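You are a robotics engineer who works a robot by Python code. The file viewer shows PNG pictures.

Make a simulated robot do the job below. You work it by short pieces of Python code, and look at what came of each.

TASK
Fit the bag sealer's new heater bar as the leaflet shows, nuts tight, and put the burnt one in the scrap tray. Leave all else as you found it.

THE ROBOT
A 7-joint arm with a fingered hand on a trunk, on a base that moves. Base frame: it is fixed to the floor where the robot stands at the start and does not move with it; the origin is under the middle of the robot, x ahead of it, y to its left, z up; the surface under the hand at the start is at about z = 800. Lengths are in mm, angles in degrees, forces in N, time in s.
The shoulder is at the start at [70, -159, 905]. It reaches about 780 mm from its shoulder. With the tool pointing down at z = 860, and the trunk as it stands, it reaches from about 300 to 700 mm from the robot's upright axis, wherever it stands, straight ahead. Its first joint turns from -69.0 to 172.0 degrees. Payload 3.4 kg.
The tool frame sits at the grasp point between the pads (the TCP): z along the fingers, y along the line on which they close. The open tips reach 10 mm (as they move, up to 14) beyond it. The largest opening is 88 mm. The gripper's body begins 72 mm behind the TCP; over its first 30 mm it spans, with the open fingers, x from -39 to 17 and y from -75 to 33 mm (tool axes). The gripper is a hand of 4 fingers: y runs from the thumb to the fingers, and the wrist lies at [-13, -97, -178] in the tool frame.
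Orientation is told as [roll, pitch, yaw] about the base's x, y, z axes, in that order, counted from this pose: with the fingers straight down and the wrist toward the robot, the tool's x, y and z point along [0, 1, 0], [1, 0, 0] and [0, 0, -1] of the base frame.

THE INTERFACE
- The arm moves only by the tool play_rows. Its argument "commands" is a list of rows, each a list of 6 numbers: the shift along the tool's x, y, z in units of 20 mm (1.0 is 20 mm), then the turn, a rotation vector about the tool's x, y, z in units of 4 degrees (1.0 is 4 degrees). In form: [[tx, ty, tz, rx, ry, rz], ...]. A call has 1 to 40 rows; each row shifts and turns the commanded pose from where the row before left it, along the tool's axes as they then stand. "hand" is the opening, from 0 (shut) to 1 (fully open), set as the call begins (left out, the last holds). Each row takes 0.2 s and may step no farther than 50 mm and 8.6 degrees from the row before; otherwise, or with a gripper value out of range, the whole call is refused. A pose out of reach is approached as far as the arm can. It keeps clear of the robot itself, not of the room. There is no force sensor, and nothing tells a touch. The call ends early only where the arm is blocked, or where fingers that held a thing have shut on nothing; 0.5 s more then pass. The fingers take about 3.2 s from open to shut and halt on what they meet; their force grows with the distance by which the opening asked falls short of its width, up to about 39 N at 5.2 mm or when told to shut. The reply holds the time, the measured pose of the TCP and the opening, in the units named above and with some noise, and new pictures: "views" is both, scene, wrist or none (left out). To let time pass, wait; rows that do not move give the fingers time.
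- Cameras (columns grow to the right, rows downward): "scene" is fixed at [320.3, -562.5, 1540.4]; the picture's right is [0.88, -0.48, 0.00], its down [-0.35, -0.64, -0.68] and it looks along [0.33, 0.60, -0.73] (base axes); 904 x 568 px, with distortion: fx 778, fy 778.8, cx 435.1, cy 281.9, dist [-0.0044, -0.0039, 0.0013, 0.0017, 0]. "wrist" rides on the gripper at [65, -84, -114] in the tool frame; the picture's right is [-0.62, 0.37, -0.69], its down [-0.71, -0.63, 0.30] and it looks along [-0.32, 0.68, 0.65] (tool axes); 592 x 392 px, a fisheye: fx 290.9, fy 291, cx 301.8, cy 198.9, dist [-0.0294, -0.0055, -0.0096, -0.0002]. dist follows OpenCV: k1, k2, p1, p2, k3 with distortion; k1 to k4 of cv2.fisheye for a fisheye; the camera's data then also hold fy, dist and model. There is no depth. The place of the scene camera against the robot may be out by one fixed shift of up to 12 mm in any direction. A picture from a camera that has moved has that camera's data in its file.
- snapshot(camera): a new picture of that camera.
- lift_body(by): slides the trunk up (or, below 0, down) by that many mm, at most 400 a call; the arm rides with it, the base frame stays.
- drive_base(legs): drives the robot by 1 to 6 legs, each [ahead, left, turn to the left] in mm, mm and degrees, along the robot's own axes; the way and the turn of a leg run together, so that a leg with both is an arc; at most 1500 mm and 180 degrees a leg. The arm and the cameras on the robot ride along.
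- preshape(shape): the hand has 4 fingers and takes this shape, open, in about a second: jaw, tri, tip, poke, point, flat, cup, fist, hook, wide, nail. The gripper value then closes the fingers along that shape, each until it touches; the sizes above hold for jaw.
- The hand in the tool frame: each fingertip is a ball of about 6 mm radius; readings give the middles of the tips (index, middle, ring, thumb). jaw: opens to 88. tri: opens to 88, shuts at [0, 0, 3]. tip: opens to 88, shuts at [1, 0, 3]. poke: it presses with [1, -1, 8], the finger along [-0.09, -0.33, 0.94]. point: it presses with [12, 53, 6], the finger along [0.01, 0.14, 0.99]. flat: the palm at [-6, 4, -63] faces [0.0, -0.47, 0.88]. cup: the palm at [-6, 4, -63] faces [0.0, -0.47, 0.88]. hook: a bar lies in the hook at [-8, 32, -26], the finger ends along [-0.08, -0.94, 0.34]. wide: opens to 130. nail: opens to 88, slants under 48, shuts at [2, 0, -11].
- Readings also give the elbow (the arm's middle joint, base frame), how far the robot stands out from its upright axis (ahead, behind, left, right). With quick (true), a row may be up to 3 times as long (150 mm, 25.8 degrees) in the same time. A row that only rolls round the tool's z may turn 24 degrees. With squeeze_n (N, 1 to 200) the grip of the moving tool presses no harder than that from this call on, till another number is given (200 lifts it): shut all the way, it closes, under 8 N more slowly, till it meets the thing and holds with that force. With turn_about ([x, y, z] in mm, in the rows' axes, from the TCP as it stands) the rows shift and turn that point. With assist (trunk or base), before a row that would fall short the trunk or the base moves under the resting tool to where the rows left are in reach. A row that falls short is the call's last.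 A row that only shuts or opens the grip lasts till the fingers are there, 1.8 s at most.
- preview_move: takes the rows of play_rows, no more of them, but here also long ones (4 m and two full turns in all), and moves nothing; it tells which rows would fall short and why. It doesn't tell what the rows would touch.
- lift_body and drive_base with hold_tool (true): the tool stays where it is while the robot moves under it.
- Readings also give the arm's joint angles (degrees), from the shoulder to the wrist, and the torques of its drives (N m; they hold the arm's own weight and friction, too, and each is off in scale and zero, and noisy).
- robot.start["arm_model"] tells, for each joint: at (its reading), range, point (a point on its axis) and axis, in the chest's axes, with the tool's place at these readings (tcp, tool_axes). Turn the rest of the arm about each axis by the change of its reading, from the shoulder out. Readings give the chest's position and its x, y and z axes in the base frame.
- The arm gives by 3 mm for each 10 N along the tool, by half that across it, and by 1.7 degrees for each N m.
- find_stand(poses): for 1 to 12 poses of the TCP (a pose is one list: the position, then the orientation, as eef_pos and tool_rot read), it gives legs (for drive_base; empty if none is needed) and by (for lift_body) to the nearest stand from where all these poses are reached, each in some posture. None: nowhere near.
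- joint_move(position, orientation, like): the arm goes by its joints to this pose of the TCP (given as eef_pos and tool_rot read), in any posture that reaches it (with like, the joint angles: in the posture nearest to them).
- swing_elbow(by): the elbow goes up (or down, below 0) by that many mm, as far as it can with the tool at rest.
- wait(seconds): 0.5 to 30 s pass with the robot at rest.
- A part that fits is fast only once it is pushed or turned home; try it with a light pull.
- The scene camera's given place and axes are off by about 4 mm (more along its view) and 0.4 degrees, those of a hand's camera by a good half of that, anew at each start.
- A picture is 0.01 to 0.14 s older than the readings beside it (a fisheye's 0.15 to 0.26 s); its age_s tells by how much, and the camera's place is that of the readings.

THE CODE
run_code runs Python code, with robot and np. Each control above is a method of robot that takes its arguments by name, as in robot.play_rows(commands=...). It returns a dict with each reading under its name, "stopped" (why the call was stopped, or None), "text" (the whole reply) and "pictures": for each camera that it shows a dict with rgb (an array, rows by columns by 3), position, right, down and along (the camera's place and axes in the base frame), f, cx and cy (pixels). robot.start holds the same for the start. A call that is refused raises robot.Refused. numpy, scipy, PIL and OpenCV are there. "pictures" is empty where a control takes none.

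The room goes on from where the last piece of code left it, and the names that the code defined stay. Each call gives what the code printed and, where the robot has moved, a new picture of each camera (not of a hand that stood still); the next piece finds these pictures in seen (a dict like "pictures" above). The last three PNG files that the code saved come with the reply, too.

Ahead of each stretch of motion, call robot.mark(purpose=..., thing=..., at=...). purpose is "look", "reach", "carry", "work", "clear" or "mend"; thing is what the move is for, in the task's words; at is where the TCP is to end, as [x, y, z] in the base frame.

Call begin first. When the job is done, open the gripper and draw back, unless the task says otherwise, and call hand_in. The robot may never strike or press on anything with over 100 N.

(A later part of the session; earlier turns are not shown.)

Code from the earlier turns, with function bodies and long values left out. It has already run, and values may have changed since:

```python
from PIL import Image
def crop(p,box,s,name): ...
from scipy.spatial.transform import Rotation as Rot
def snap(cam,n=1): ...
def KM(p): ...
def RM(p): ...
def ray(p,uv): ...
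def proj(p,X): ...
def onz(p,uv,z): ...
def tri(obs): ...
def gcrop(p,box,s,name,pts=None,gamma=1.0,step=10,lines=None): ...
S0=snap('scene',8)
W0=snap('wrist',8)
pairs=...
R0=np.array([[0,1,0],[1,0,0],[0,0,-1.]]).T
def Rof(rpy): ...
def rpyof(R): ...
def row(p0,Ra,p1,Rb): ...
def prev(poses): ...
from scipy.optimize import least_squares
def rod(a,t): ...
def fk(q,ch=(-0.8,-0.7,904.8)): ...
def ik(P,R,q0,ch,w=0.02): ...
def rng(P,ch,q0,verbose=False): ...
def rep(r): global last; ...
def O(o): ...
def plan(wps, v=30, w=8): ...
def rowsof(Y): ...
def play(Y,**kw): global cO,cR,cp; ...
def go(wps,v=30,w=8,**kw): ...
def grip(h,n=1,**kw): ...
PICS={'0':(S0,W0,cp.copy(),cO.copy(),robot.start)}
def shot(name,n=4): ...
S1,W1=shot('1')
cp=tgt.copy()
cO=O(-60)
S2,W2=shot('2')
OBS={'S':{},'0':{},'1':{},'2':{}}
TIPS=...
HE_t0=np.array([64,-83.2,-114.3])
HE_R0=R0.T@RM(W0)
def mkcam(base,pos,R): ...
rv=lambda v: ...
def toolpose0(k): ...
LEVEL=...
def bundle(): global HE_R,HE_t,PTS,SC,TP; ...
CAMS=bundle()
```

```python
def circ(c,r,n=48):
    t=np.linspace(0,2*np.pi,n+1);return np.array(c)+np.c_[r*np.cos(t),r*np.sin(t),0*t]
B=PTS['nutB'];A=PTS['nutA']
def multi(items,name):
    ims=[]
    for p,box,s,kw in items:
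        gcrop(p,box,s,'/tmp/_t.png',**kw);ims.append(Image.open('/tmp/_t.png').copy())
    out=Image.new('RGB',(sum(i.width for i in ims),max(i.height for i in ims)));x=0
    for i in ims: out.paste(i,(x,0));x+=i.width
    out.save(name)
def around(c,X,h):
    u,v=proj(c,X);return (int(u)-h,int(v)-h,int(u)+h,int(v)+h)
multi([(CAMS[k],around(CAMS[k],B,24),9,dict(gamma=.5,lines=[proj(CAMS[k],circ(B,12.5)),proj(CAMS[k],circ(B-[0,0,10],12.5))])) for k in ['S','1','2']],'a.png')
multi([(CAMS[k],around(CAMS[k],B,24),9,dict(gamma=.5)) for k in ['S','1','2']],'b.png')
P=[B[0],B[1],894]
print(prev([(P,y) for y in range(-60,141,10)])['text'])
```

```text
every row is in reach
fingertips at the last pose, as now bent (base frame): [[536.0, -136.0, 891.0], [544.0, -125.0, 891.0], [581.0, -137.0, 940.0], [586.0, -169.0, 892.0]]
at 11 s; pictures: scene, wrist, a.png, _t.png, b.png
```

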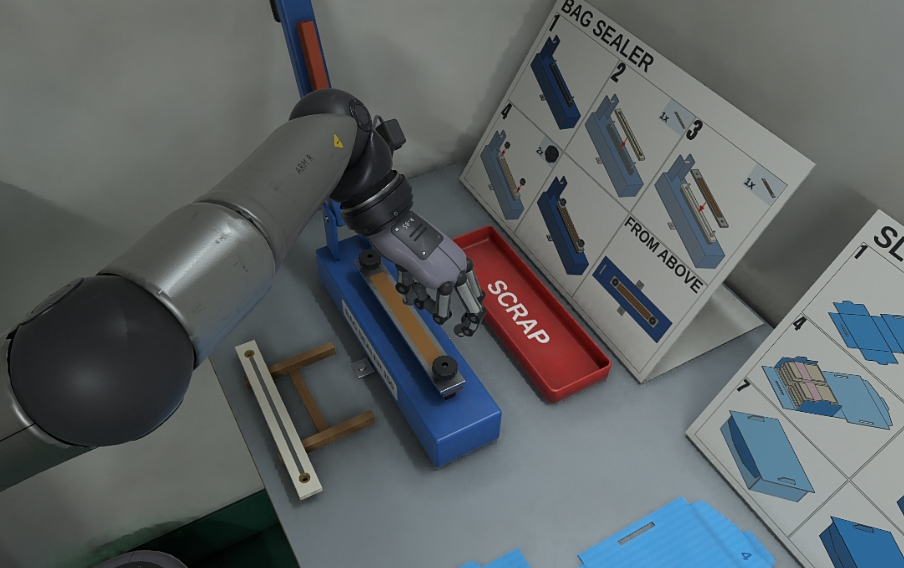

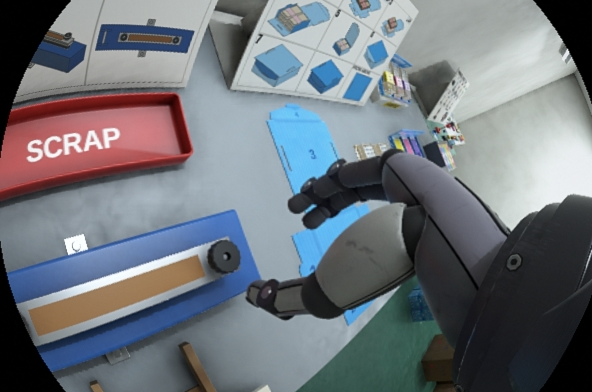

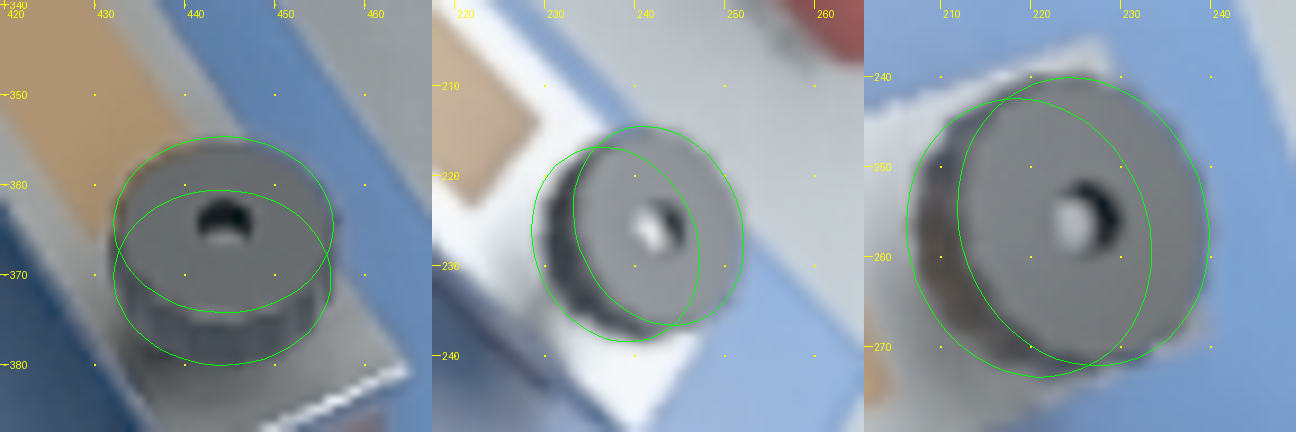

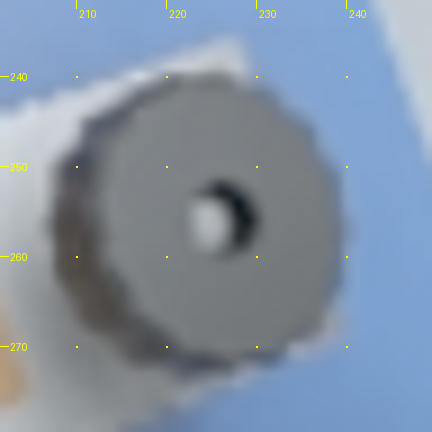

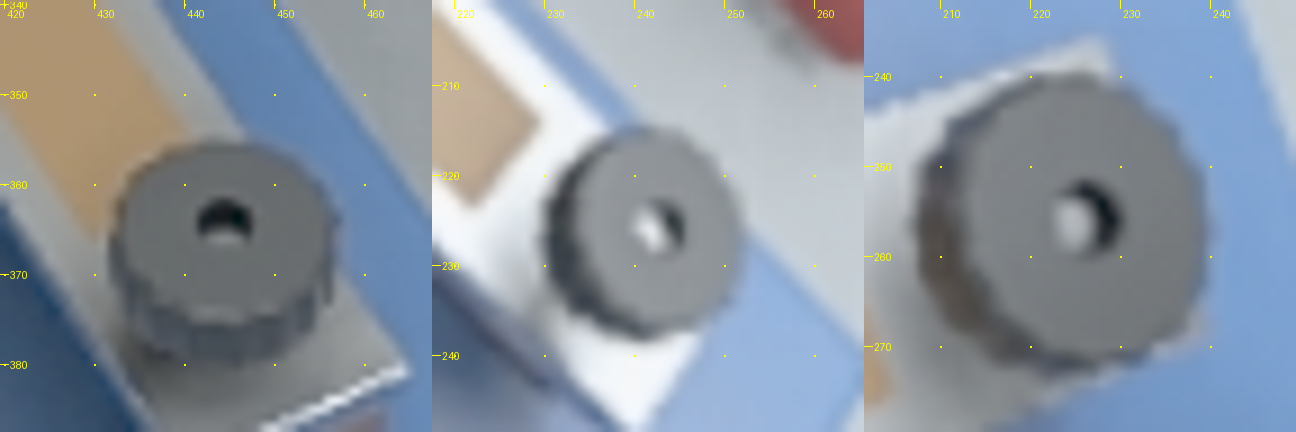

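```python
import io
def multi(items,name,cols=None):
    ims=[]
    for p,box,s,kw in items:
        gcrop(p,box,s,'/tmp/_t.bmp',**kw);ims.append(Image.open('/tmp/_t.bmp').copy())
    cols=cols or len(ims);w=max(i.width for i in ims);h=max(i.height for i in ims)
    out=Image.new('RGB',(w*cols,h*(-(-len(ims)//cols))))
    for n,i in enumerate(ims): out.paste(i,(w*(n%cols),h*(n//cols)))
    out.save(name)
def wcam(k):
    p,R=TP[k] if k in TP else toolpose0(k); return mkcam(PICS[k][1],p+R@HE_t,R@HE_R)
def tcam(k): return mkcam(PICS[k][1],HE_t,HE_R)
def scam(k):
    c=dict(SC);c['rgb']=PICS[k][0]['rgb'];return c
def tipsw(k):
    p,R=TP[k] if k in TP else toolpose0(k); return p+np.array(PICS[k][4]['fingertips'])@R.T
def shownut(k,N,name='a.png',h=50,s=6.5):
    multi([(c,around(c,N,h),s,dict(gamma=.55,lines=[proj(c,circ(N,12.5)),proj(c,circ(N,3))],pts=proj(c,tipsw(k)))) for c in (scam(k),wcam(k))],name)
robot.mark(purpose='reach',thing='front thumb nut',at=[562.7,-149.6,894.5])
go([([562.6,-149.8,925],-60),([562.6,-149.8,894.5],-60)],v=18,hand=0.47)
shot('3');shownut('3',B)
```

```text
t 12.8 stop None cmd [ 562.6 -149.8  894.5] [  0.   0. -60.] meas [562.1, -150.6, 896.0] [0.2, 0.2, -60.1] open 40.6
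   q [121.0, 26.2, 50.2, 91.1, -95.4, -82.8, 118.4] tq [9.33, -1.6, 6.22, -2.31, -0.38, -0.13, 0.1] 
   tips [[6.4, 27.0, 3.0], [-6.7, 26.6, 3.4], [-21.7, -6.1, -47.0], [0.4, -26.9, 1.5]]
at 13 s; pictures: scene, wrist, a.png
```

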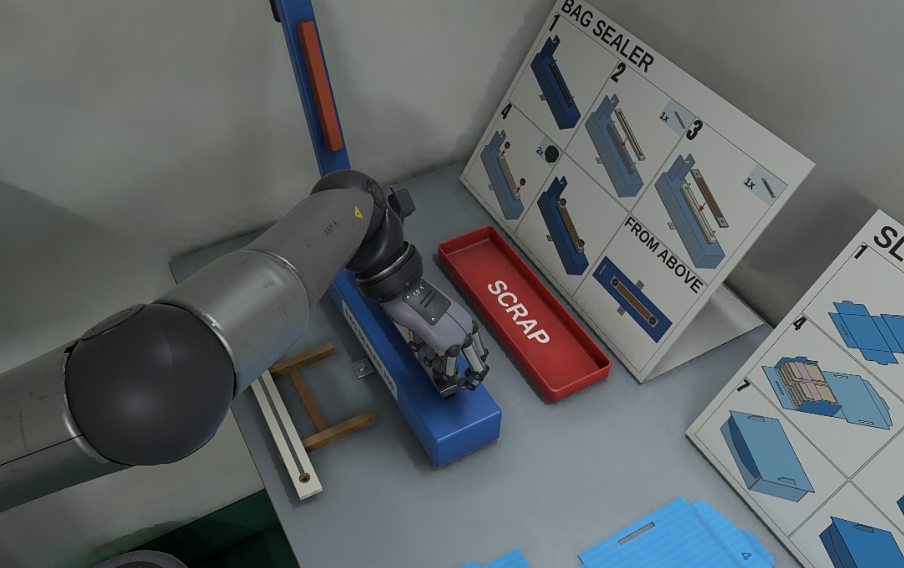

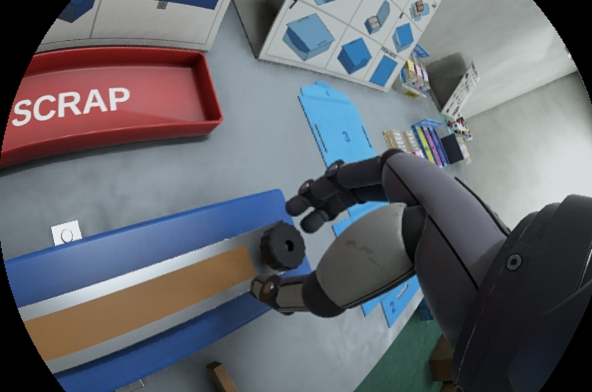

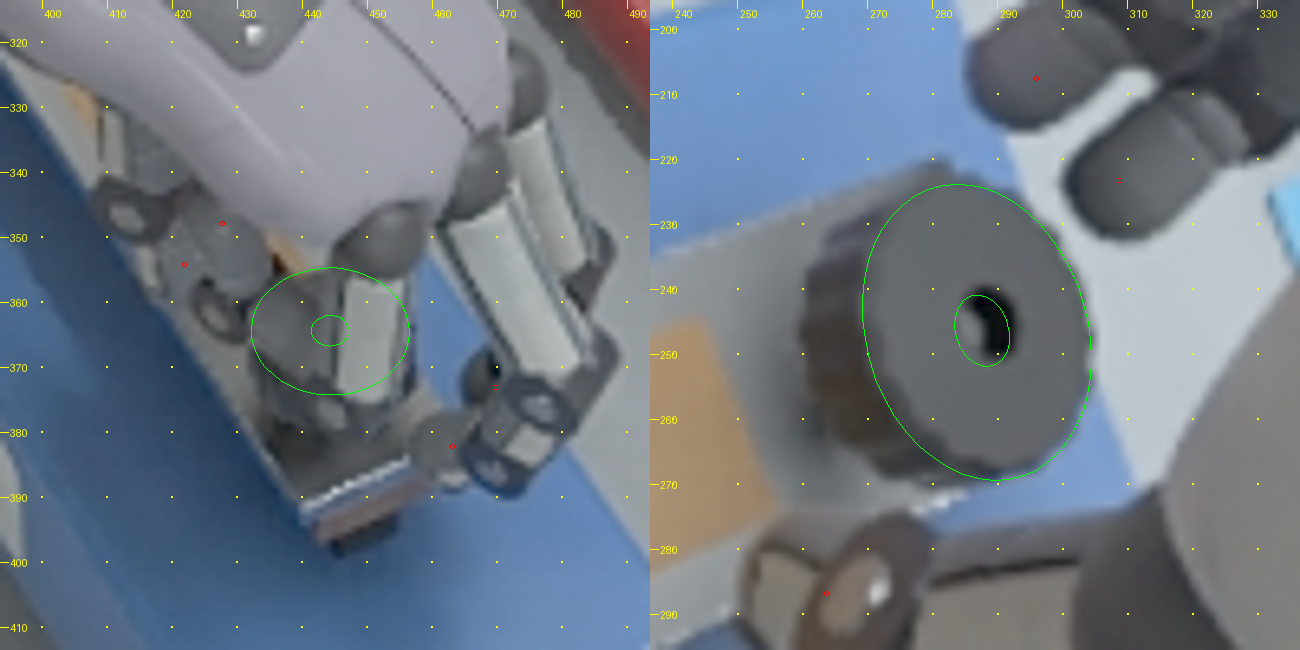

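```python
robot.mark(purpose='work',thing='front thumb nut',at=[562.6,-149.8,894.5])
grip(0,squeeze_n=25)
shot('4');shownut('4',B)
```

```text
t 14.8 stop None cmd [ 562.6 -149.8  894.5] [  0.   0. -60.] meas [563.1, -150.0, 895.5] [0.2, 0.2, -60.1] open 16.6
   q [121.0, 26.2, 50.2, 91.0, -95.4, -82.7, 118.4] tq [9.18, -1.39, 6.13, -1.79, 0.05, -0.38, -0.03] 
   tips [[8.7, 14.4, 3.2], [-8.5, 14.5, 3.2], [-20.6, -6.4, -50.6], [0.9, -15.7, 2.0]]
at 15 s; pictures: scene, wrist, a.png
```

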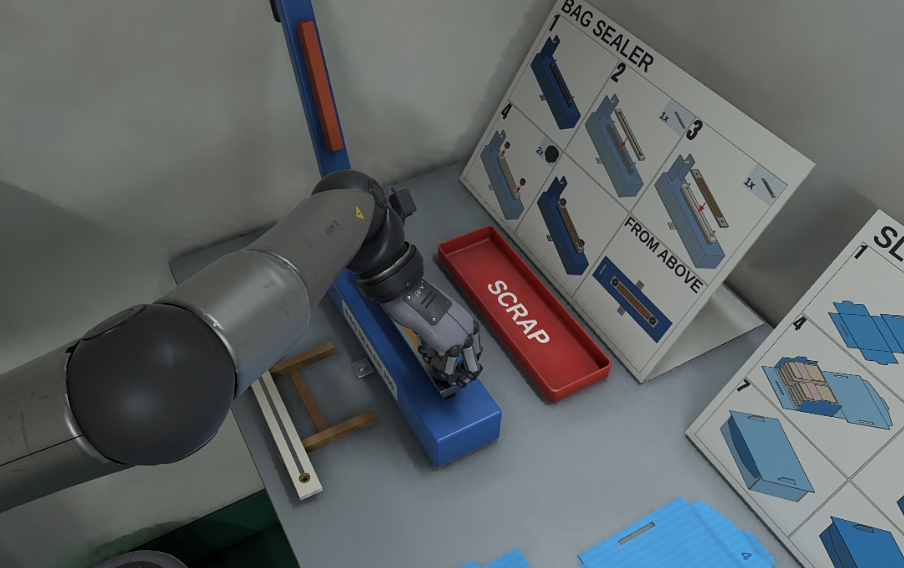

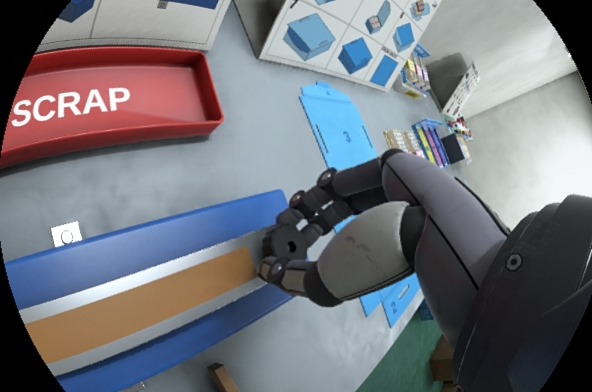

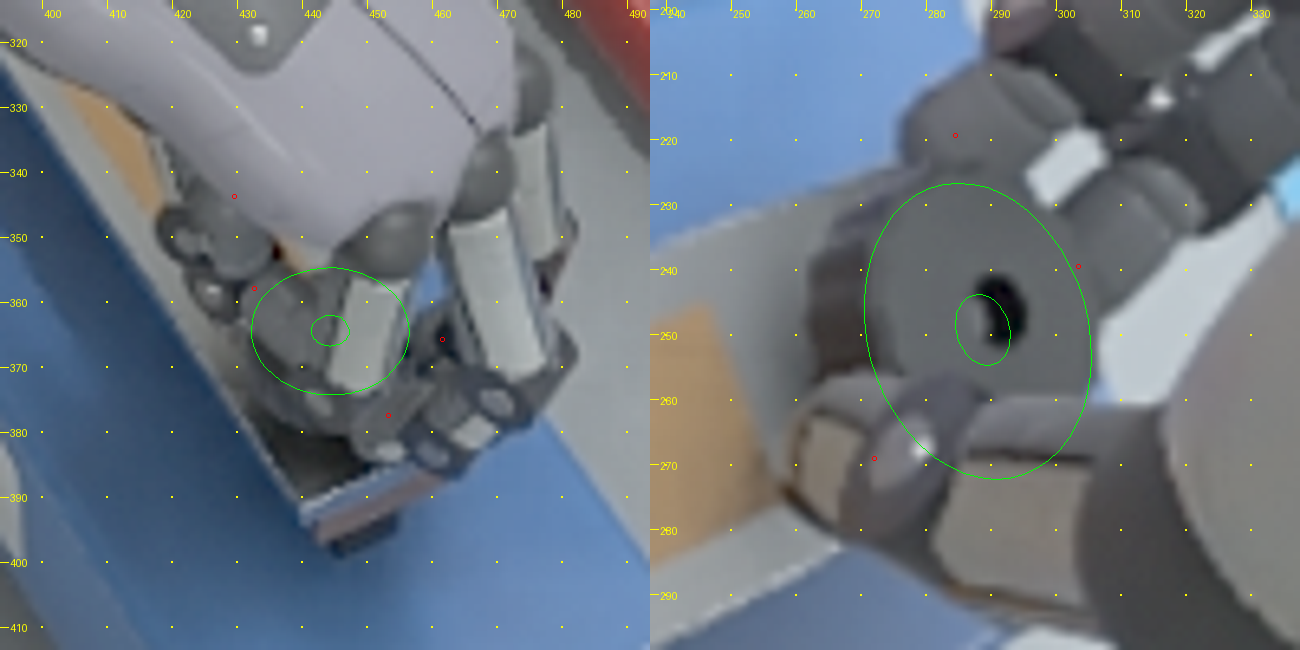

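```python
def roll(y,w=14,**kw): return go([(cp.copy(),y)],w=w,**kw)
roll(15,w=10);shot('5')
roll(125);shot('6')
multi([(PICS[k][1],(250,205,325,280),6,dict(gamma=.5)) for k in ['4','5','6']],'b.png')
shownut('6',B)
```

```text
t 17.1 stop None cmd [ 562.6 -149.8  894.5] [ 0.  0. 15.] meas [562.2, -148.8, 894.3] [-0.1, -0.1, 15.1] open 15.5
   q [123.7, 49.4, 49.8, 102.6, -96.1, -42.2, 41.6] tq [7.57, -2.24, 7.24, -2.35, -0.28, -0.03, -0.04] 
   tips [[7.8, 12.8, 2.9], [-9.5, 14.7, 2.7], [-20.9, -3.2, -55.5], [0.9, -15.0, 2.8]]
t 19.3 stop None cmd [ 562.6 -149.8  894.5] [  0.   0. 125.] meas [561.4, -151.2, 894.7] [-0.1, -0.2, 124.8] open 15.4
   q [96.1, 25.0, 77.0, 37.2, -43.8, -102.4, -110.2] tq [10.78, -1.78, 5.04, -1.0, 0.3, 0.33, -0.11] 
   tips [[5.7, 13.5, 2.9], [-6.3, 13.8, 2.7], [-20.9, -3.2, -55.5], [2.2, -15.7, 2.1]]
at 19 s; pictures: scene, wrist, b.png, a.png
```

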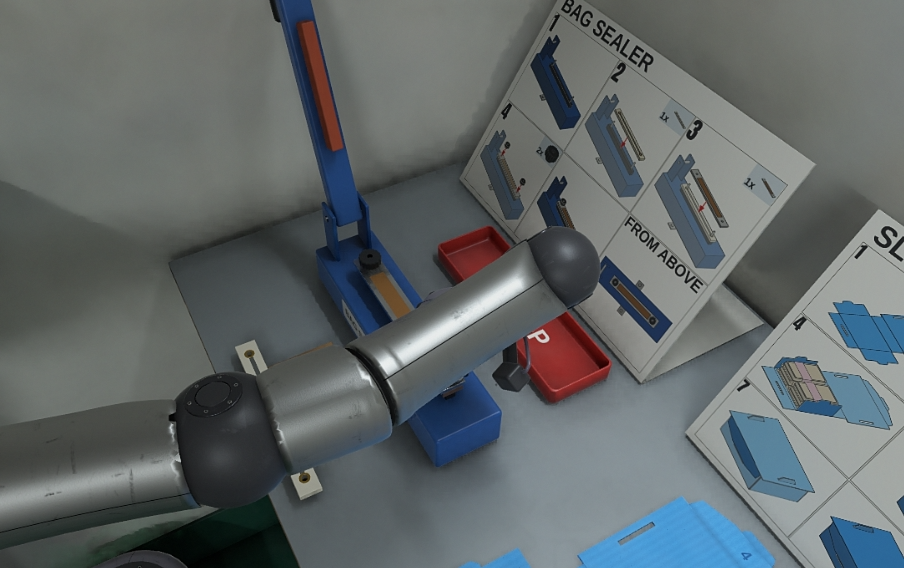

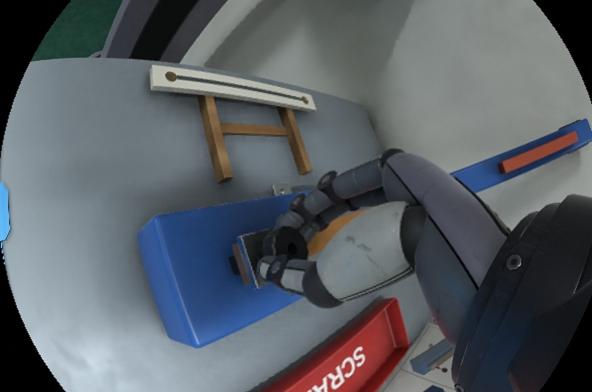

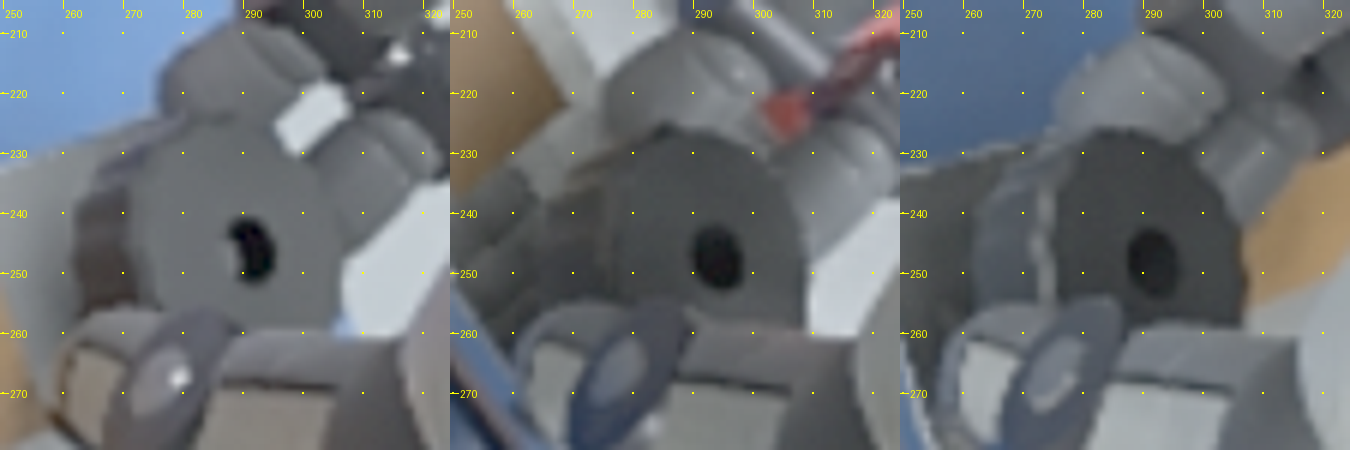

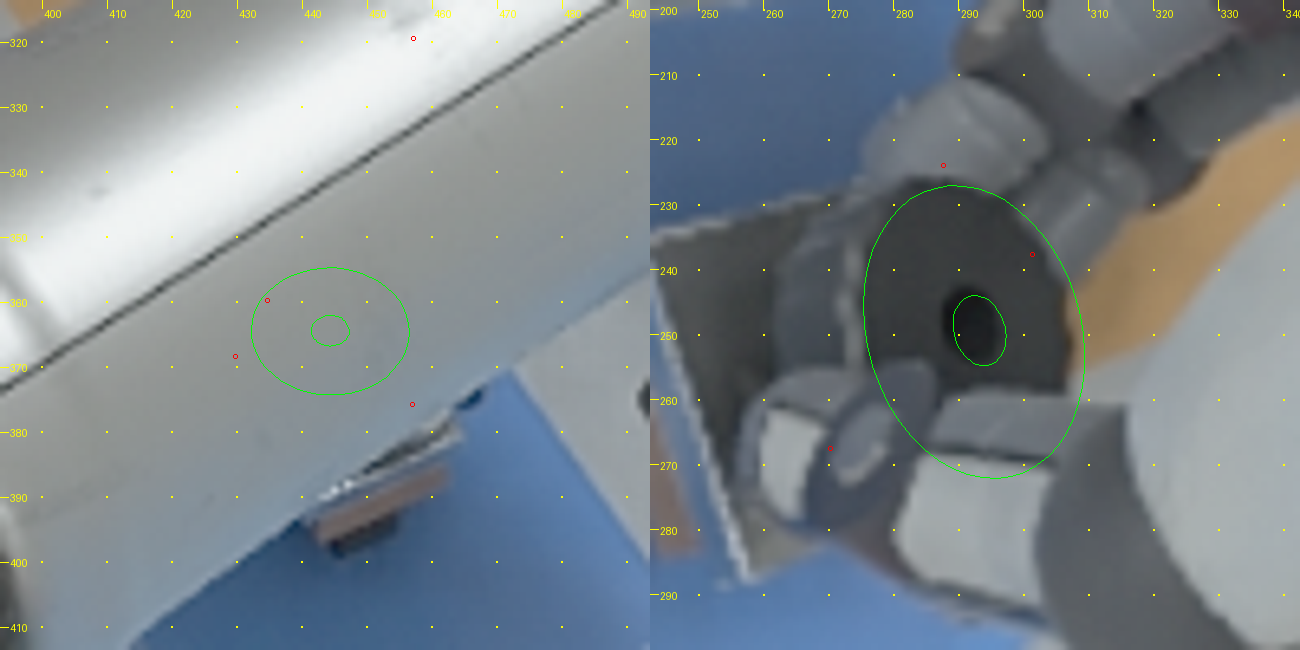

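```python
def tiles(k,names,name,h=10,s=11,cols=6,gamma=.7):
    c=wcam(k);its=[];ns=[]
    for n in names:
        u,v=proj(c,PTS[n])
        if 5<u<587 and 5<v<387 and np.hypot(u-302,v-199)<298:
            its.append((c,(int(round(u))-h,int(round(v))-h,int(round(u))+h,int(round(v))+h),s,dict(gamma=gamma,step=5,pts=[(u,v)])));ns.append((n,round(float(u),1),round(float(v),1)))
    multi(its,name,cols);print(k,ns)
NM=[n for n in PTS if not n.startswith('nut') and not n.startswith('cov') and not n.startswith('tape')]
tiles('6',NM,'a.png');tiles('5',NM,'b.png');tiles('3',list(PTS),'c.png')
```

```text
6 [('barc1', 313.3, 97.2), ('barc2', 318.7, 112.5), ('barc3', 155.7, 64.5), ('barc4', 156.6, 84.9), ('eyeA', 307.2, 102.5), ('eyeB', 174.6, 76.6), ('label2', 260.7, 202.5), ('label3', 242.4, 210.9), ('rack1', 235.0, 178.8), ('rack2', 226.6, 179.1), ('rack3', 313.9, 173.4), ('rack4', 308.9, 173.5), ('tab1', 289.5, 185.7), ('tab2', 274.8, 187.6)]
5 [('l1', 363.6, 97.4), ('l2', 343.7, 108.1), ('l3', 406.5, 178.0), ('l4', 387.7, 188.6), ('l5', 366.1, 123.9), ('l6', 390.4, 169.5), ('l7', 314.0, 119.4), ('l8', 362.7, 207.1), ('label2', 166.5, 250.1), ('label3', 154.1, 255.8), ('rack1', 116.4, 273.9), ('rack2', 123.3, 285.8), ('rack3', 52.6, 132.8), ('rack4', 55.3, 143.0), ('tab1', 75.0, 173.7), ('tab2', 86.8, 200.3)]
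3 [('cov3', 299.1, 264.1), ('cov4', 282.4, 219.8), ('l4', 213.1, 8.6), ('l7', 88.8, 37.3), ('l8', 204.1, 43.5), ('label2', 218.1, 334.9), ('label3', 201.1, 332.7), ('nutB', 287.7, 246.4), ('rack1', 212.0, 369.0), ('rack2', 221.3, 364.1), ('tab2', 141.7, 386.1), ('tape3', 255.0, 274.8), ('tape4', 243.8, 244.8)]
at 19 s; pictures: a.png, b.png, c.png
```

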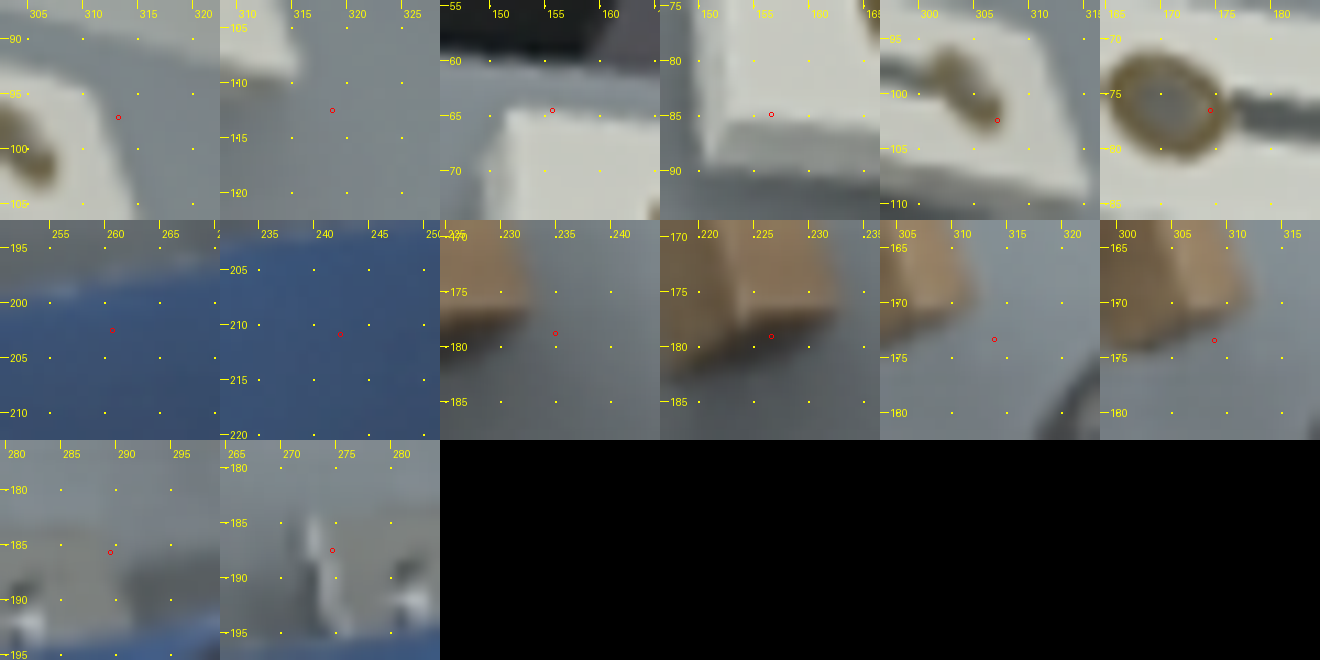

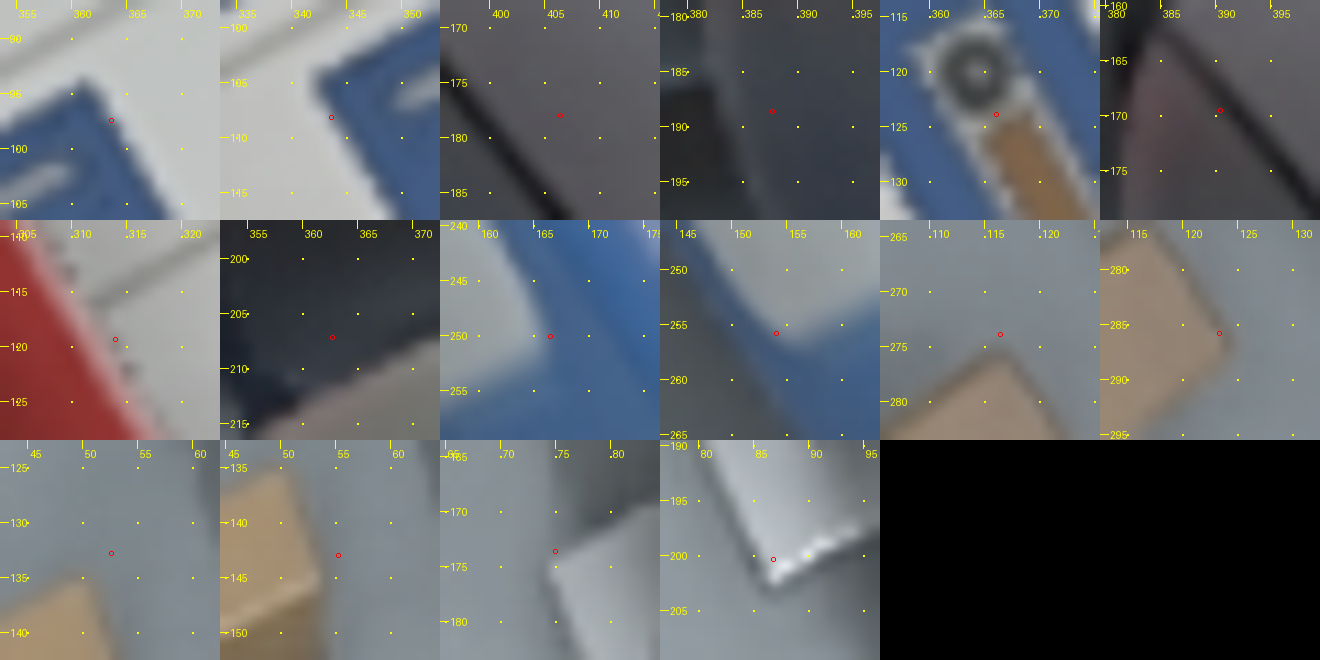

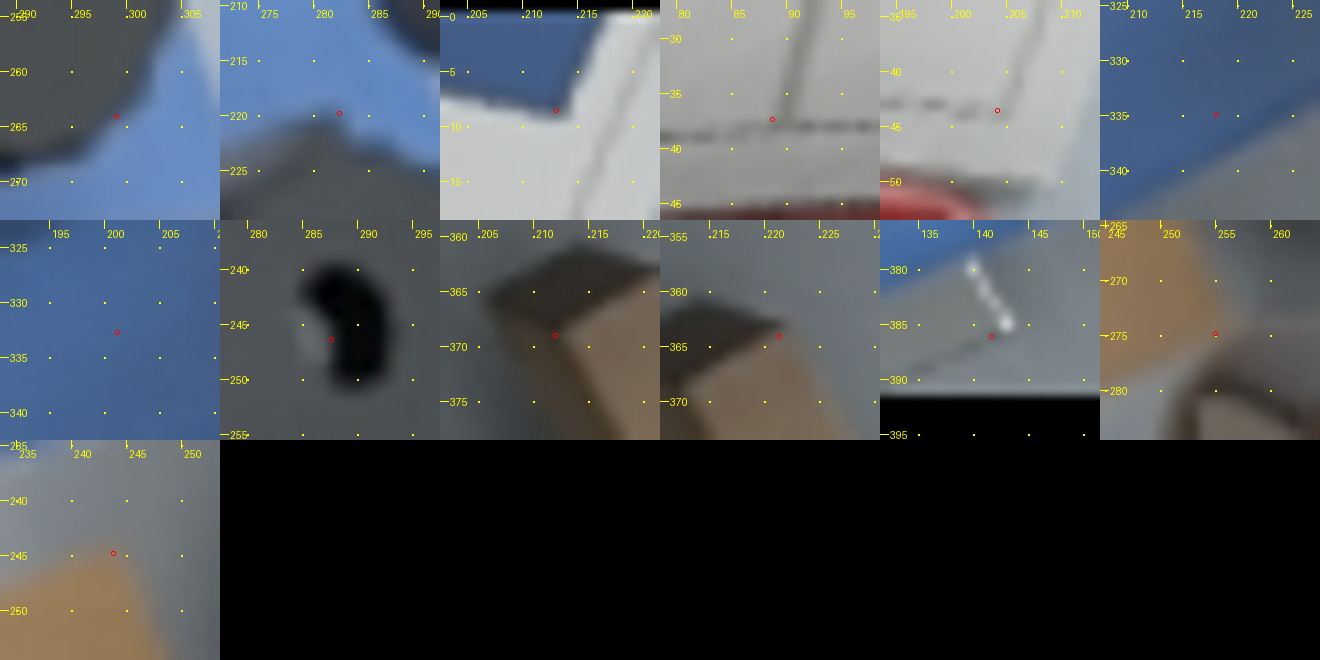

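```python
OBS['3']=dict(l4=(213.9,9.4),l7=(90,38.1),l8=(204.9,44.2),nutB=(288.6,245.3),rack1=(212.6,368.8),rack2=(221.9,363),tab2=(143.3,385.6),tape3=(256.6,274),tape4=(244.5,243.8),cov4=(282.2,219.2))
grip(0.45);shot('7')
roll(-85,w=20);shot('8')
tiles('7',[n for n in PTS if 'label' not in n],'a.png');tiles('8',[n for n in PTS if 'label' not in n],'b.png');shownut('8',B,'c.png')
```

```text
t 20.6 stop None cmd [ 562.6 -149.8  894.5] [  0.   0. 125.] meas [563.0, -149.2, 892.0] [-0.1, -0.2, 124.9] open 39.0
   q [96.0, 24.7, 77.0, 36.9, -43.9, -102.4, -110.3] tq [10.91, -0.65, 5.25, -0.73, 0.26, -0.2, 0.0] 
   tips [[7.1, 26.4, 3.9], [-6.9, 25.4, 2.5], [-21.6, -5.5, -48.1], [-0.2, -26.6, 1.5]]
t 23.7 stop None cmd [ 562.6 -149.8  894.5] [  0.   0. -85.] meas [563.5, -149.6, 892.0] [0.1, -0.2, -85.2] open 39.4
   q [120.7, 14.8, 42.6, 77.1, -78.0, -88.8, 132.0] tq [10.49, -0.63, 4.51, -2.45, -0.37, -0.21, 0.06] 
   tips [[7.9, 25.8, 4.0], [-6.9, 25.4, 2.5], [-21.3, -6.1, -47.0], [-0.2, -26.6, 1.5]]
7 [('barc1', 313.4, 94.9), ('barc2', 318.9, 110.2), ('barc3', 154.6, 61.6), ('barc4', 155.4, 81.9), ('cov3', 242.1, 232.6), ('cov4', 258.4, 285.3), ('eyeA', 307.3, 100.1), ('eyeB', 173.5, 73.6), ('nutA', 410.0, 204.9), ('nutB', 292.5, 246.4), ('rack1', 234.3, 176.2), ('rack2', 225.8, 176.4), ('rack3', 314.0, 171.2), ('rack4', 309.0, 171.2), ('tab1', 289.5, 183.6), ('tab2', 274.5, 185.3), ('tape', 389.3, 203.2), ('tape2', 394.4, 219.6), ('tape3', 289.0, 232.2), ('tape4', 297.2, 259.4)]
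8 [('barc3', 357.3, 360.6), ('barc4', 346.6, 350.0), ('cov3', 303.3, 249.9), ('cov4', 274.6, 214.7), ('eyeB', 345.8, 369.9), ('l8', 120.7, 33.1), ('nutB', 293.3, 248.1), ('rack1', 253.5, 360.8), ('rack2', 259.1, 352.5), ('tape3', 270.9, 283.1), ('tape4', 250.9, 260.9)]
at 24 s; pictures: scene, wrist, a.png, b.png, c.png
```

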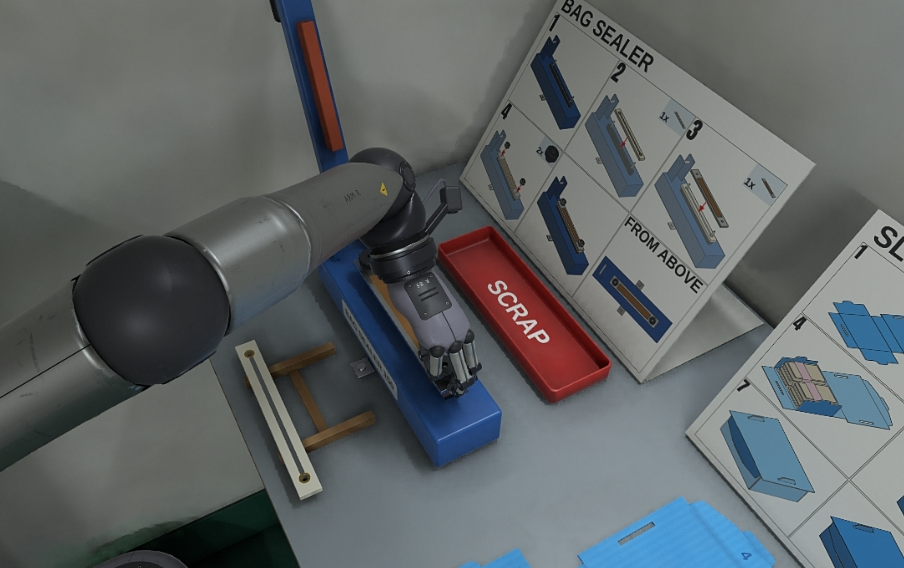

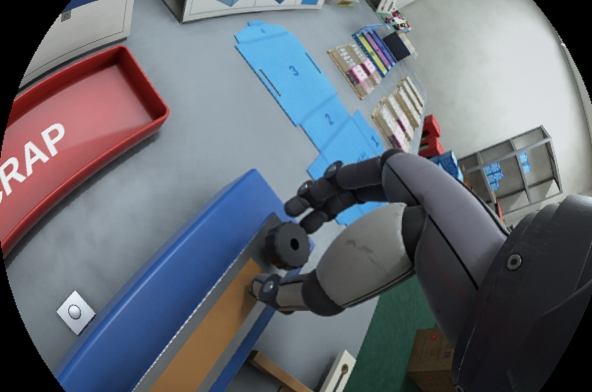

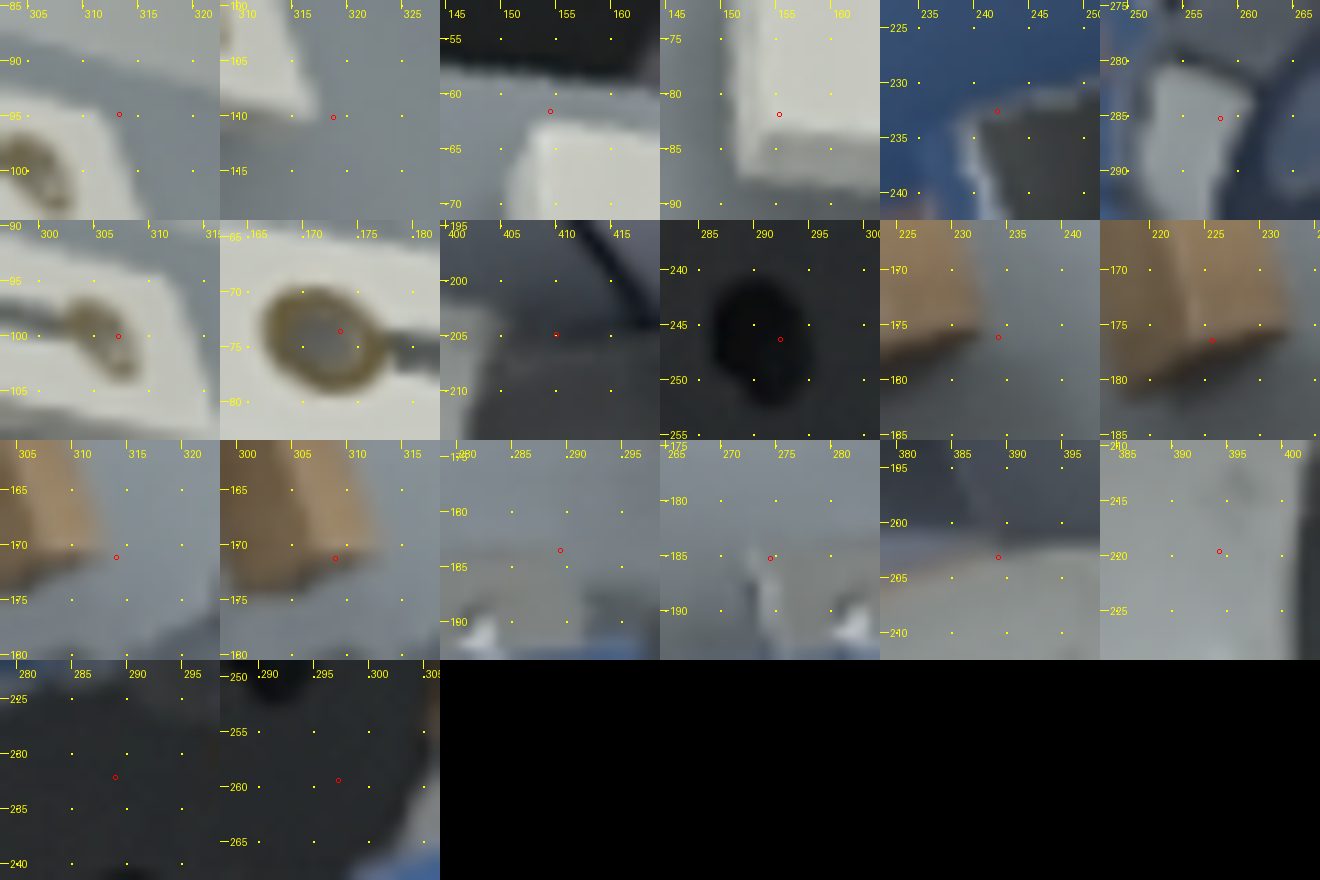

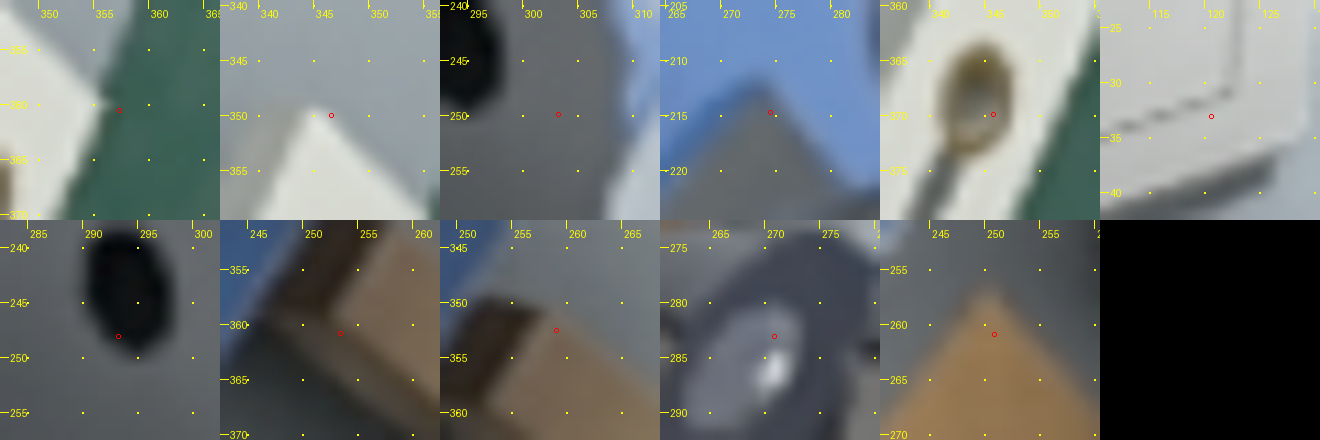

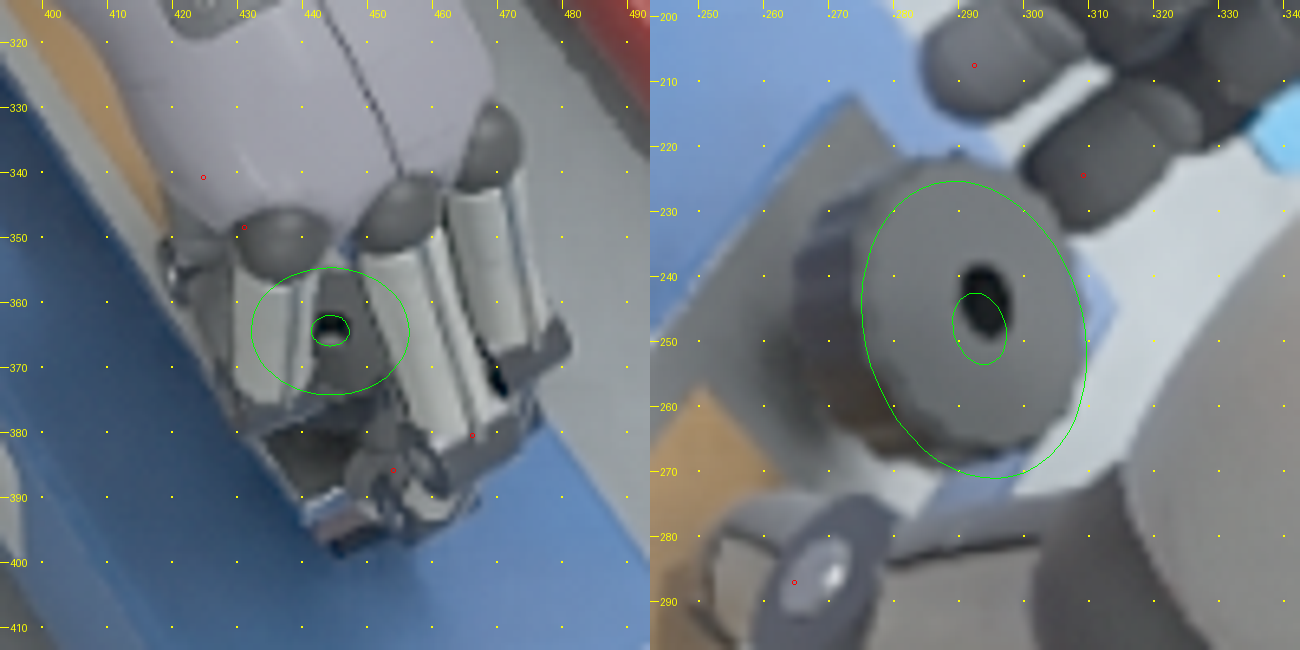

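```python
OBS['7']=dict(barc1=(311.7,94.6),barc2=(317.6,109.7),barc3=(153,62.5),barc4=(153.7,83),cov3=(239.2,233.4),eyeA=(305.9,100.2),eyeB=(171.9,74.5),nutB1=(290.8,246.6),rack1=(233.3,175.2),rack2=(224,176.8),rack3=(313,170.4),rack4=(307.3,170.9),tab2=(273,184.2))
OBS['8']=dict(barc3=(355.9,359.6),barc4=(345,349),cov4=(273.6,211.8),eyeB=(344.3,368.4),l8=(123,30.8),nutB1=(294.3,244),rack1=(252.4,359.2),rack2=(258.6,350.6),tape4=(250.3,256.5))
OBS['5']=dict(l1=(361.7,93.2),l2=(341.9,104),l5=(364.4,120),l7=(312.3,116.3),rack1=(116.7,275.3),rack2=(124.3,287),rack3=(50.5,134.7),rack4=(53.6,145),tab1=(74.3,174.8),tab2=(86.6,202.6))
OBS['S']['nutB1']=(444.4,363.7)
import inspect
LOOSE={'5','4','6'}
def bundle(verbose=True):
    global SC,HE_t,HE_R,PTS,TP
    views=[k for k in OBS if k!='S']
    names=[n for n in sorted({n for v in OBS.values() for n in v}) if sum(n in v for v in OBS.values())>1]
    X0=[tri([((S0 if k=='S' else PICS[k][1]),OBS[k][n]) for k in OBS if n in OBS[k]])[0] for n in names]
    T0={k:toolpose0(k) for k in views}
    def unpack(x):
        cams={'S':mkcam(S0,S0['position']+x[:3],rv(x[3:6])@RM(S0))}
        ht=HE_t0+x[6:9];hR=rv(x[9:12])@HE_R0;tp={}
        for i,k in enumerate(views):
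            d=x[12+6*i:18+6*i];p=T0[k][0]+d[:3];R=rv(d[3:])@T0[k][1];tp[k]=(p,R)
            cams[k]=mkcam(PICS[k][1],p+R@ht,R@hR)
        return cams,ht,hR,tp,dict(zip(names,x[12+6*len(views):].reshape(-1,3)))
    sg=np.r_[[8]*3,[.4]*3,[2.5]*3,[.25]*3,np.concatenate([[1.5]*3+[.6]*3 if k in LOOSE else [.8]*3+[.2]*3 for k in views])]
    def f(x):
        cams,ht,hR,tp,P=unpack(x);res=[x[:len(sg)]/sg]
        for k in OBS:
            ns=[n for n in OBS[k] if n in P]
            res.append((proj(cams[k],[P[n] for n in ns])-np.array([OBS[k][n] for n in ns]).squeeze()).ravel()/.35)
        res.append((proj(mkcam(W0,ht,hR),[t for t,_ in TIPS])-[u for _,u in TIPS]).ravel()/1.5)
        for L in LEVEL:
            z=np.array([P[n][2] for n in L if n in P]);res.append((z-z.mean())/.25)
        res.append([(np.linalg.norm(P['nutA']-P['nutB'])-180)/.3,(np.linalg.norm(P['eyeA']-P['eyeB'])-180)/.3])
        return np.concatenate(res)
    s=least_squares(f,np.r_[np.zeros(len(sg)),np.ravel(X0)],loss='soft_l1',f_scale=2)
    cams,HE_t,HE_R,TP,PTS=unpack(s.x);SC=cams['S']
    sd=np.sqrt(np.diag(np.linalg.inv(s.jac.T@s.jac)))
    print('rms',np.sqrt(np.mean(s.fun**2)));print(s.x[:12].reshape(-1,6));print('sd',sd[:12])
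    for i,k in enumerate(views): print(k,s.x[12+6*i:18+6*i],'true',TP[k][0],rpyof(TP[k][1]),'cmd',PICS[k][2])
    for n,e in zip(names,sd[len(sg):].reshape(-1,3)):
        if n[0]!='l' and n[0]!='_':print(n,PTS[n],e)
    return cams
CAMS=bundle()
for k in PICS:
    r=PICS[k][4];print(k,r['eef_pos'],fk(np.array(r['joint angles']),np.array([0,0,1054.8]))[0],r['chest position'],r['chest axes'][2],r['trunk travel left (down, up)'],r['robot x, y, heading'])
```

```text
rms 0.6337811032145768
[[-1.08 -8.81 -5.89 -0.03 -0.18 -0.33]
 [-0.12 -3.38  0.63  0.04 -0.11 -0.04]]
sd [2.17 1.61 2.24 0.13 0.13 0.18 0.52 0.59 0.73 0.11 0.1  0.16]
0 [-0.1  -0.06 -0.13 -0.04  0.   -0.06] true [ 438.85  128.34 1040.37] [-0.04  0.   -0.06] cmd [ 439.1  128.2 1040.7]
1 [ 0.16  0.11  0.05  0.02  0.03 -0.19] true [ 477.65 -131.06 1039.44] [ 0.06  0.08 -0.12] cmd [ 480. -130. 1040.]
2 [ 0.57 -0.65 -0.61 -0.07 -0.04  0.26] true [ 558.66 -140.34  974.46] [  0.05   0.21 -60.03] cmd [ 558. -141.  975.]
3 [ 0.21  0.47  0.25 -0.08 -0.12  0.07] true [ 562.43 -149.06  895.27] [  0.15   0.05 -60.07] cmd [ 562.6 -149.8  894.5]
7 [ 0.11 -0.13  1.1  -0.14 -0.05 -0.18] true [ 562.46 -150.68  893.65] [  0.09  -0.04 124.69] cmd [ 562.6 -149.8  894.5]
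8 [-0.9   0.5  -0.32 -0.01  0.15  0.29] true [ 563.61 -148.42  892.48] [ -0.24  -0.   -84.88] cmd [ 562.6 -149.8  894.5]
5 [-0.4  -0.63 -0.48 -0.06  0.18 -1.15] true [ 560.59 -148.27  893.93] [-0.03  0.11 14.03] cmd [ 562.6 -149.8  894.5]
barc1 [387.98  39.91 819.05] [0.74 0.7  0.9 ]
barc2 [412.02  39.37 819.12] [0.73 0.67 0.89]
barc3 [ 383.17 -176.06  819.04] [0.6  0.64 0.89]
barc4 [ 406.83 -176.59  819.02] [0.57 0.6  0.88]
cov3 [ 548.2  -168.33  879.06] [0.46 0.49 0.83]
cov4 [ 577.66 -168.1   879.03] [0.44 0.51 0.82]
eyeA [399.67  21.84 819.11] [0.7  0.63 0.89]
eyeB [ 395.43 -158.11  819.16] [0.58 0.61 0.89]
nutA [562.96  29.71 894.5 ] [0.7  0.5  0.84]
nutB [ 562.79 -150.34  894.71] [0.43 0.47 0.81]
nutB1 [ 562.88 -150.43  895.65] [0.43 0.48 0.82]
rack1 [ 492.47 -111.14  811.35] [0.48 0.47 0.87]
rack2 [ 492.36 -120.27  811.13] [0.48 0.47 0.87]
rack3 [492.69  -1.27 811.39] [0.63 0.61 0.9 ]
rack4 [492.57 -10.18 811.19] [0.61 0.58 0.89]
tab1 [501.52 -34.65 800.67] [0.59 0.53 0.96]
tab2 [501.37 -57.24 800.69] [0.54 0.5  0.93]
tape [554.31  13.24 879.34] [0.64 0.55 0.84]
tape2 [571.83  13.42 879.04] [0.65 0.6  0.85]
tape3 [ 554.16 -134.56  879.16] [0.43 0.47 0.83]
tape4 [ 571.87 -134.81  878.94] [0.43 0.49 0.84]
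0 [439.1, 128.2, 1040.7] [ 438.17  128.56 1191.93] [-0.8, -0.7, 904.8] [0.0004, -0.0004, 1.0] [-527.0, 313.0] [2.5, 2.3, -0.1]
1 [477.5, -130.9, 1039.2] [ 477.5  -129.74 1040.92] [0.2, -1.3, 1053.8] [0.0003, -0.0012, 1.0] [-677.0, 163.0] [2.5, 2.3, -0.1]
2 [558.0, -139.6, 975.1] [ 556.66 -139.61  976.01] [0.7, -0.9, 1053.7] [0.0008, -0.0008, 1.0] [-677.0, 163.0] [2.5, 2.3, -0.1]
3 [562.1, -150.6, 896.0] [ 561.1  -147.9   897.11] [0.7, -1.0, 1053.8] [0.0009, -0.001, 1.0] [-677.0, 163.0] [2.5, 2.3, -0.1]
4 [563.1, -150.0, 895.5] [ 561.72 -147.9   897.34] [2.2, -2.1, 1054.0] [0.0015, -0.001, 1.0] [-677.0, 163.0] [2.5, 2.3, -0.1]
5 [562.2, -148.8, 894.3] [ 561.21 -147.18  896.83] [-0.8, -0.6, 1053.7] [0.0003, -0.001, 1.0] [-677.0, 163.0] [2.5, 2.3, -0.1]
6 [561.4, -151.2, 894.7] [ 560.29 -148.46  896.03] [1.1, -1.8, 1055.9] [0.0003, -0.0016, 1.0] [-677.0, 163.0] [2.5, 2.3, -0.1]
7 [563.0, -149.2, 892.0] [ 560.79 -147.44  895.26] [1.6, -1.8, 1055.4] [0.0011, -0.0011, 1.0] [-677.0, 163.0] [2.5, 2.3, -0.1]
8 [563.5, -149.6, 892.0] [ 561.32 -148.69  894.59] [1.4, -1.5, 1055.6] [0.001, -0.0009, 1.0] [-677.0, 163.0] [2.5, 2.3, -0.1]
at 24 s; pictures: none, as the robot has not moved
```

```python
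def stroke(y,dz=0,w=14,tail=0,**kw):
    # pure roll, the last 24 degrees together with the shift dz
    y0=cO[2];sg=np.sign(y-y0);ym=y-sg*20
    n=int(np.ceil((abs(ym-y0)-7)/w));ys=np.linspace(y0+sg*7,ym,n+1)
    Y=[np.r_[cp,cO[:2],a] for a in ys]
    for f,a in ((.4,ym+sg*8),(.8,ym+sg*15),(1,y)): Y.append(np.r_[cp+[0,0,dz*f],cO[:2],a])
    return play(np.array(Y),**kw)
go([([562.5,-150.6,896.7],-85)])
grip(0,squeeze_n=15);shot('9')
stroke(130,3.5);shot('10')
multi([(PICS[k][1],(220,160,330,290),4,dict(gamma=.5)) for k in ['6','7','10']],'b.png')
```

```text
t 24.2 stop None cmd [ 562.5 -150.6  896.7] [  0.   0. -85.] meas [563.4, -150.1, 896.5] [0.1, -0.1, -85.1] open 39.4
   q [121.1, 14.8, 42.6, 77.2, -77.9, -88.9, 131.9] tq [10.43, 0.52, 4.9, -2.62, -0.29, -0.27, 0.04] 
   tips [[7.9, 25.8, 4.0], [-6.9, 25.4, 2.5], [-21.3, -6.1, -47.0], [-0.2, -26.6, 1.5]]
t 26.0 stop None cmd [ 562.5 -150.6  896.7] [  0.   0. -85.] meas [562.7, -150.2, 896.2] [0.1, -0.1, -85.1] open 15.8
   q [121.2, 15.0, 42.6, 77.5, -78.0, -88.8, 131.9] tq [10.12, -1.25, 5.56, -2.0, 0.13, -0.22, 0.03] 
   tips [[7.8, 13.9, 4.7], [-7.3, 14.6, 2.8], [-21.4, -6.2, -50.7], [0.6, -17.2, 2.5]]
t 30.2 stop None cmd [ 562.5 -150.6  900.2] [  0.   0. 130.] meas [561.5, -150.7, 898.4] [0.0, -0.1, 130.3] open 15.2
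   q [97.2, 21.4, 72.6, 32.0, -41.4, -106.3, -116.7] tq [13.49, -0.05, 4.95, -1.56, 0.29, -0.44, 0.08] 
   tips [[8.3, 12.3, 3.0], [-8.3, 13.3, 3.1], [-21.0, -3.6, -55.4], [0.6, -17.2, 2.5]]
at 30 s; pictures: scene, wrist, b.png
```

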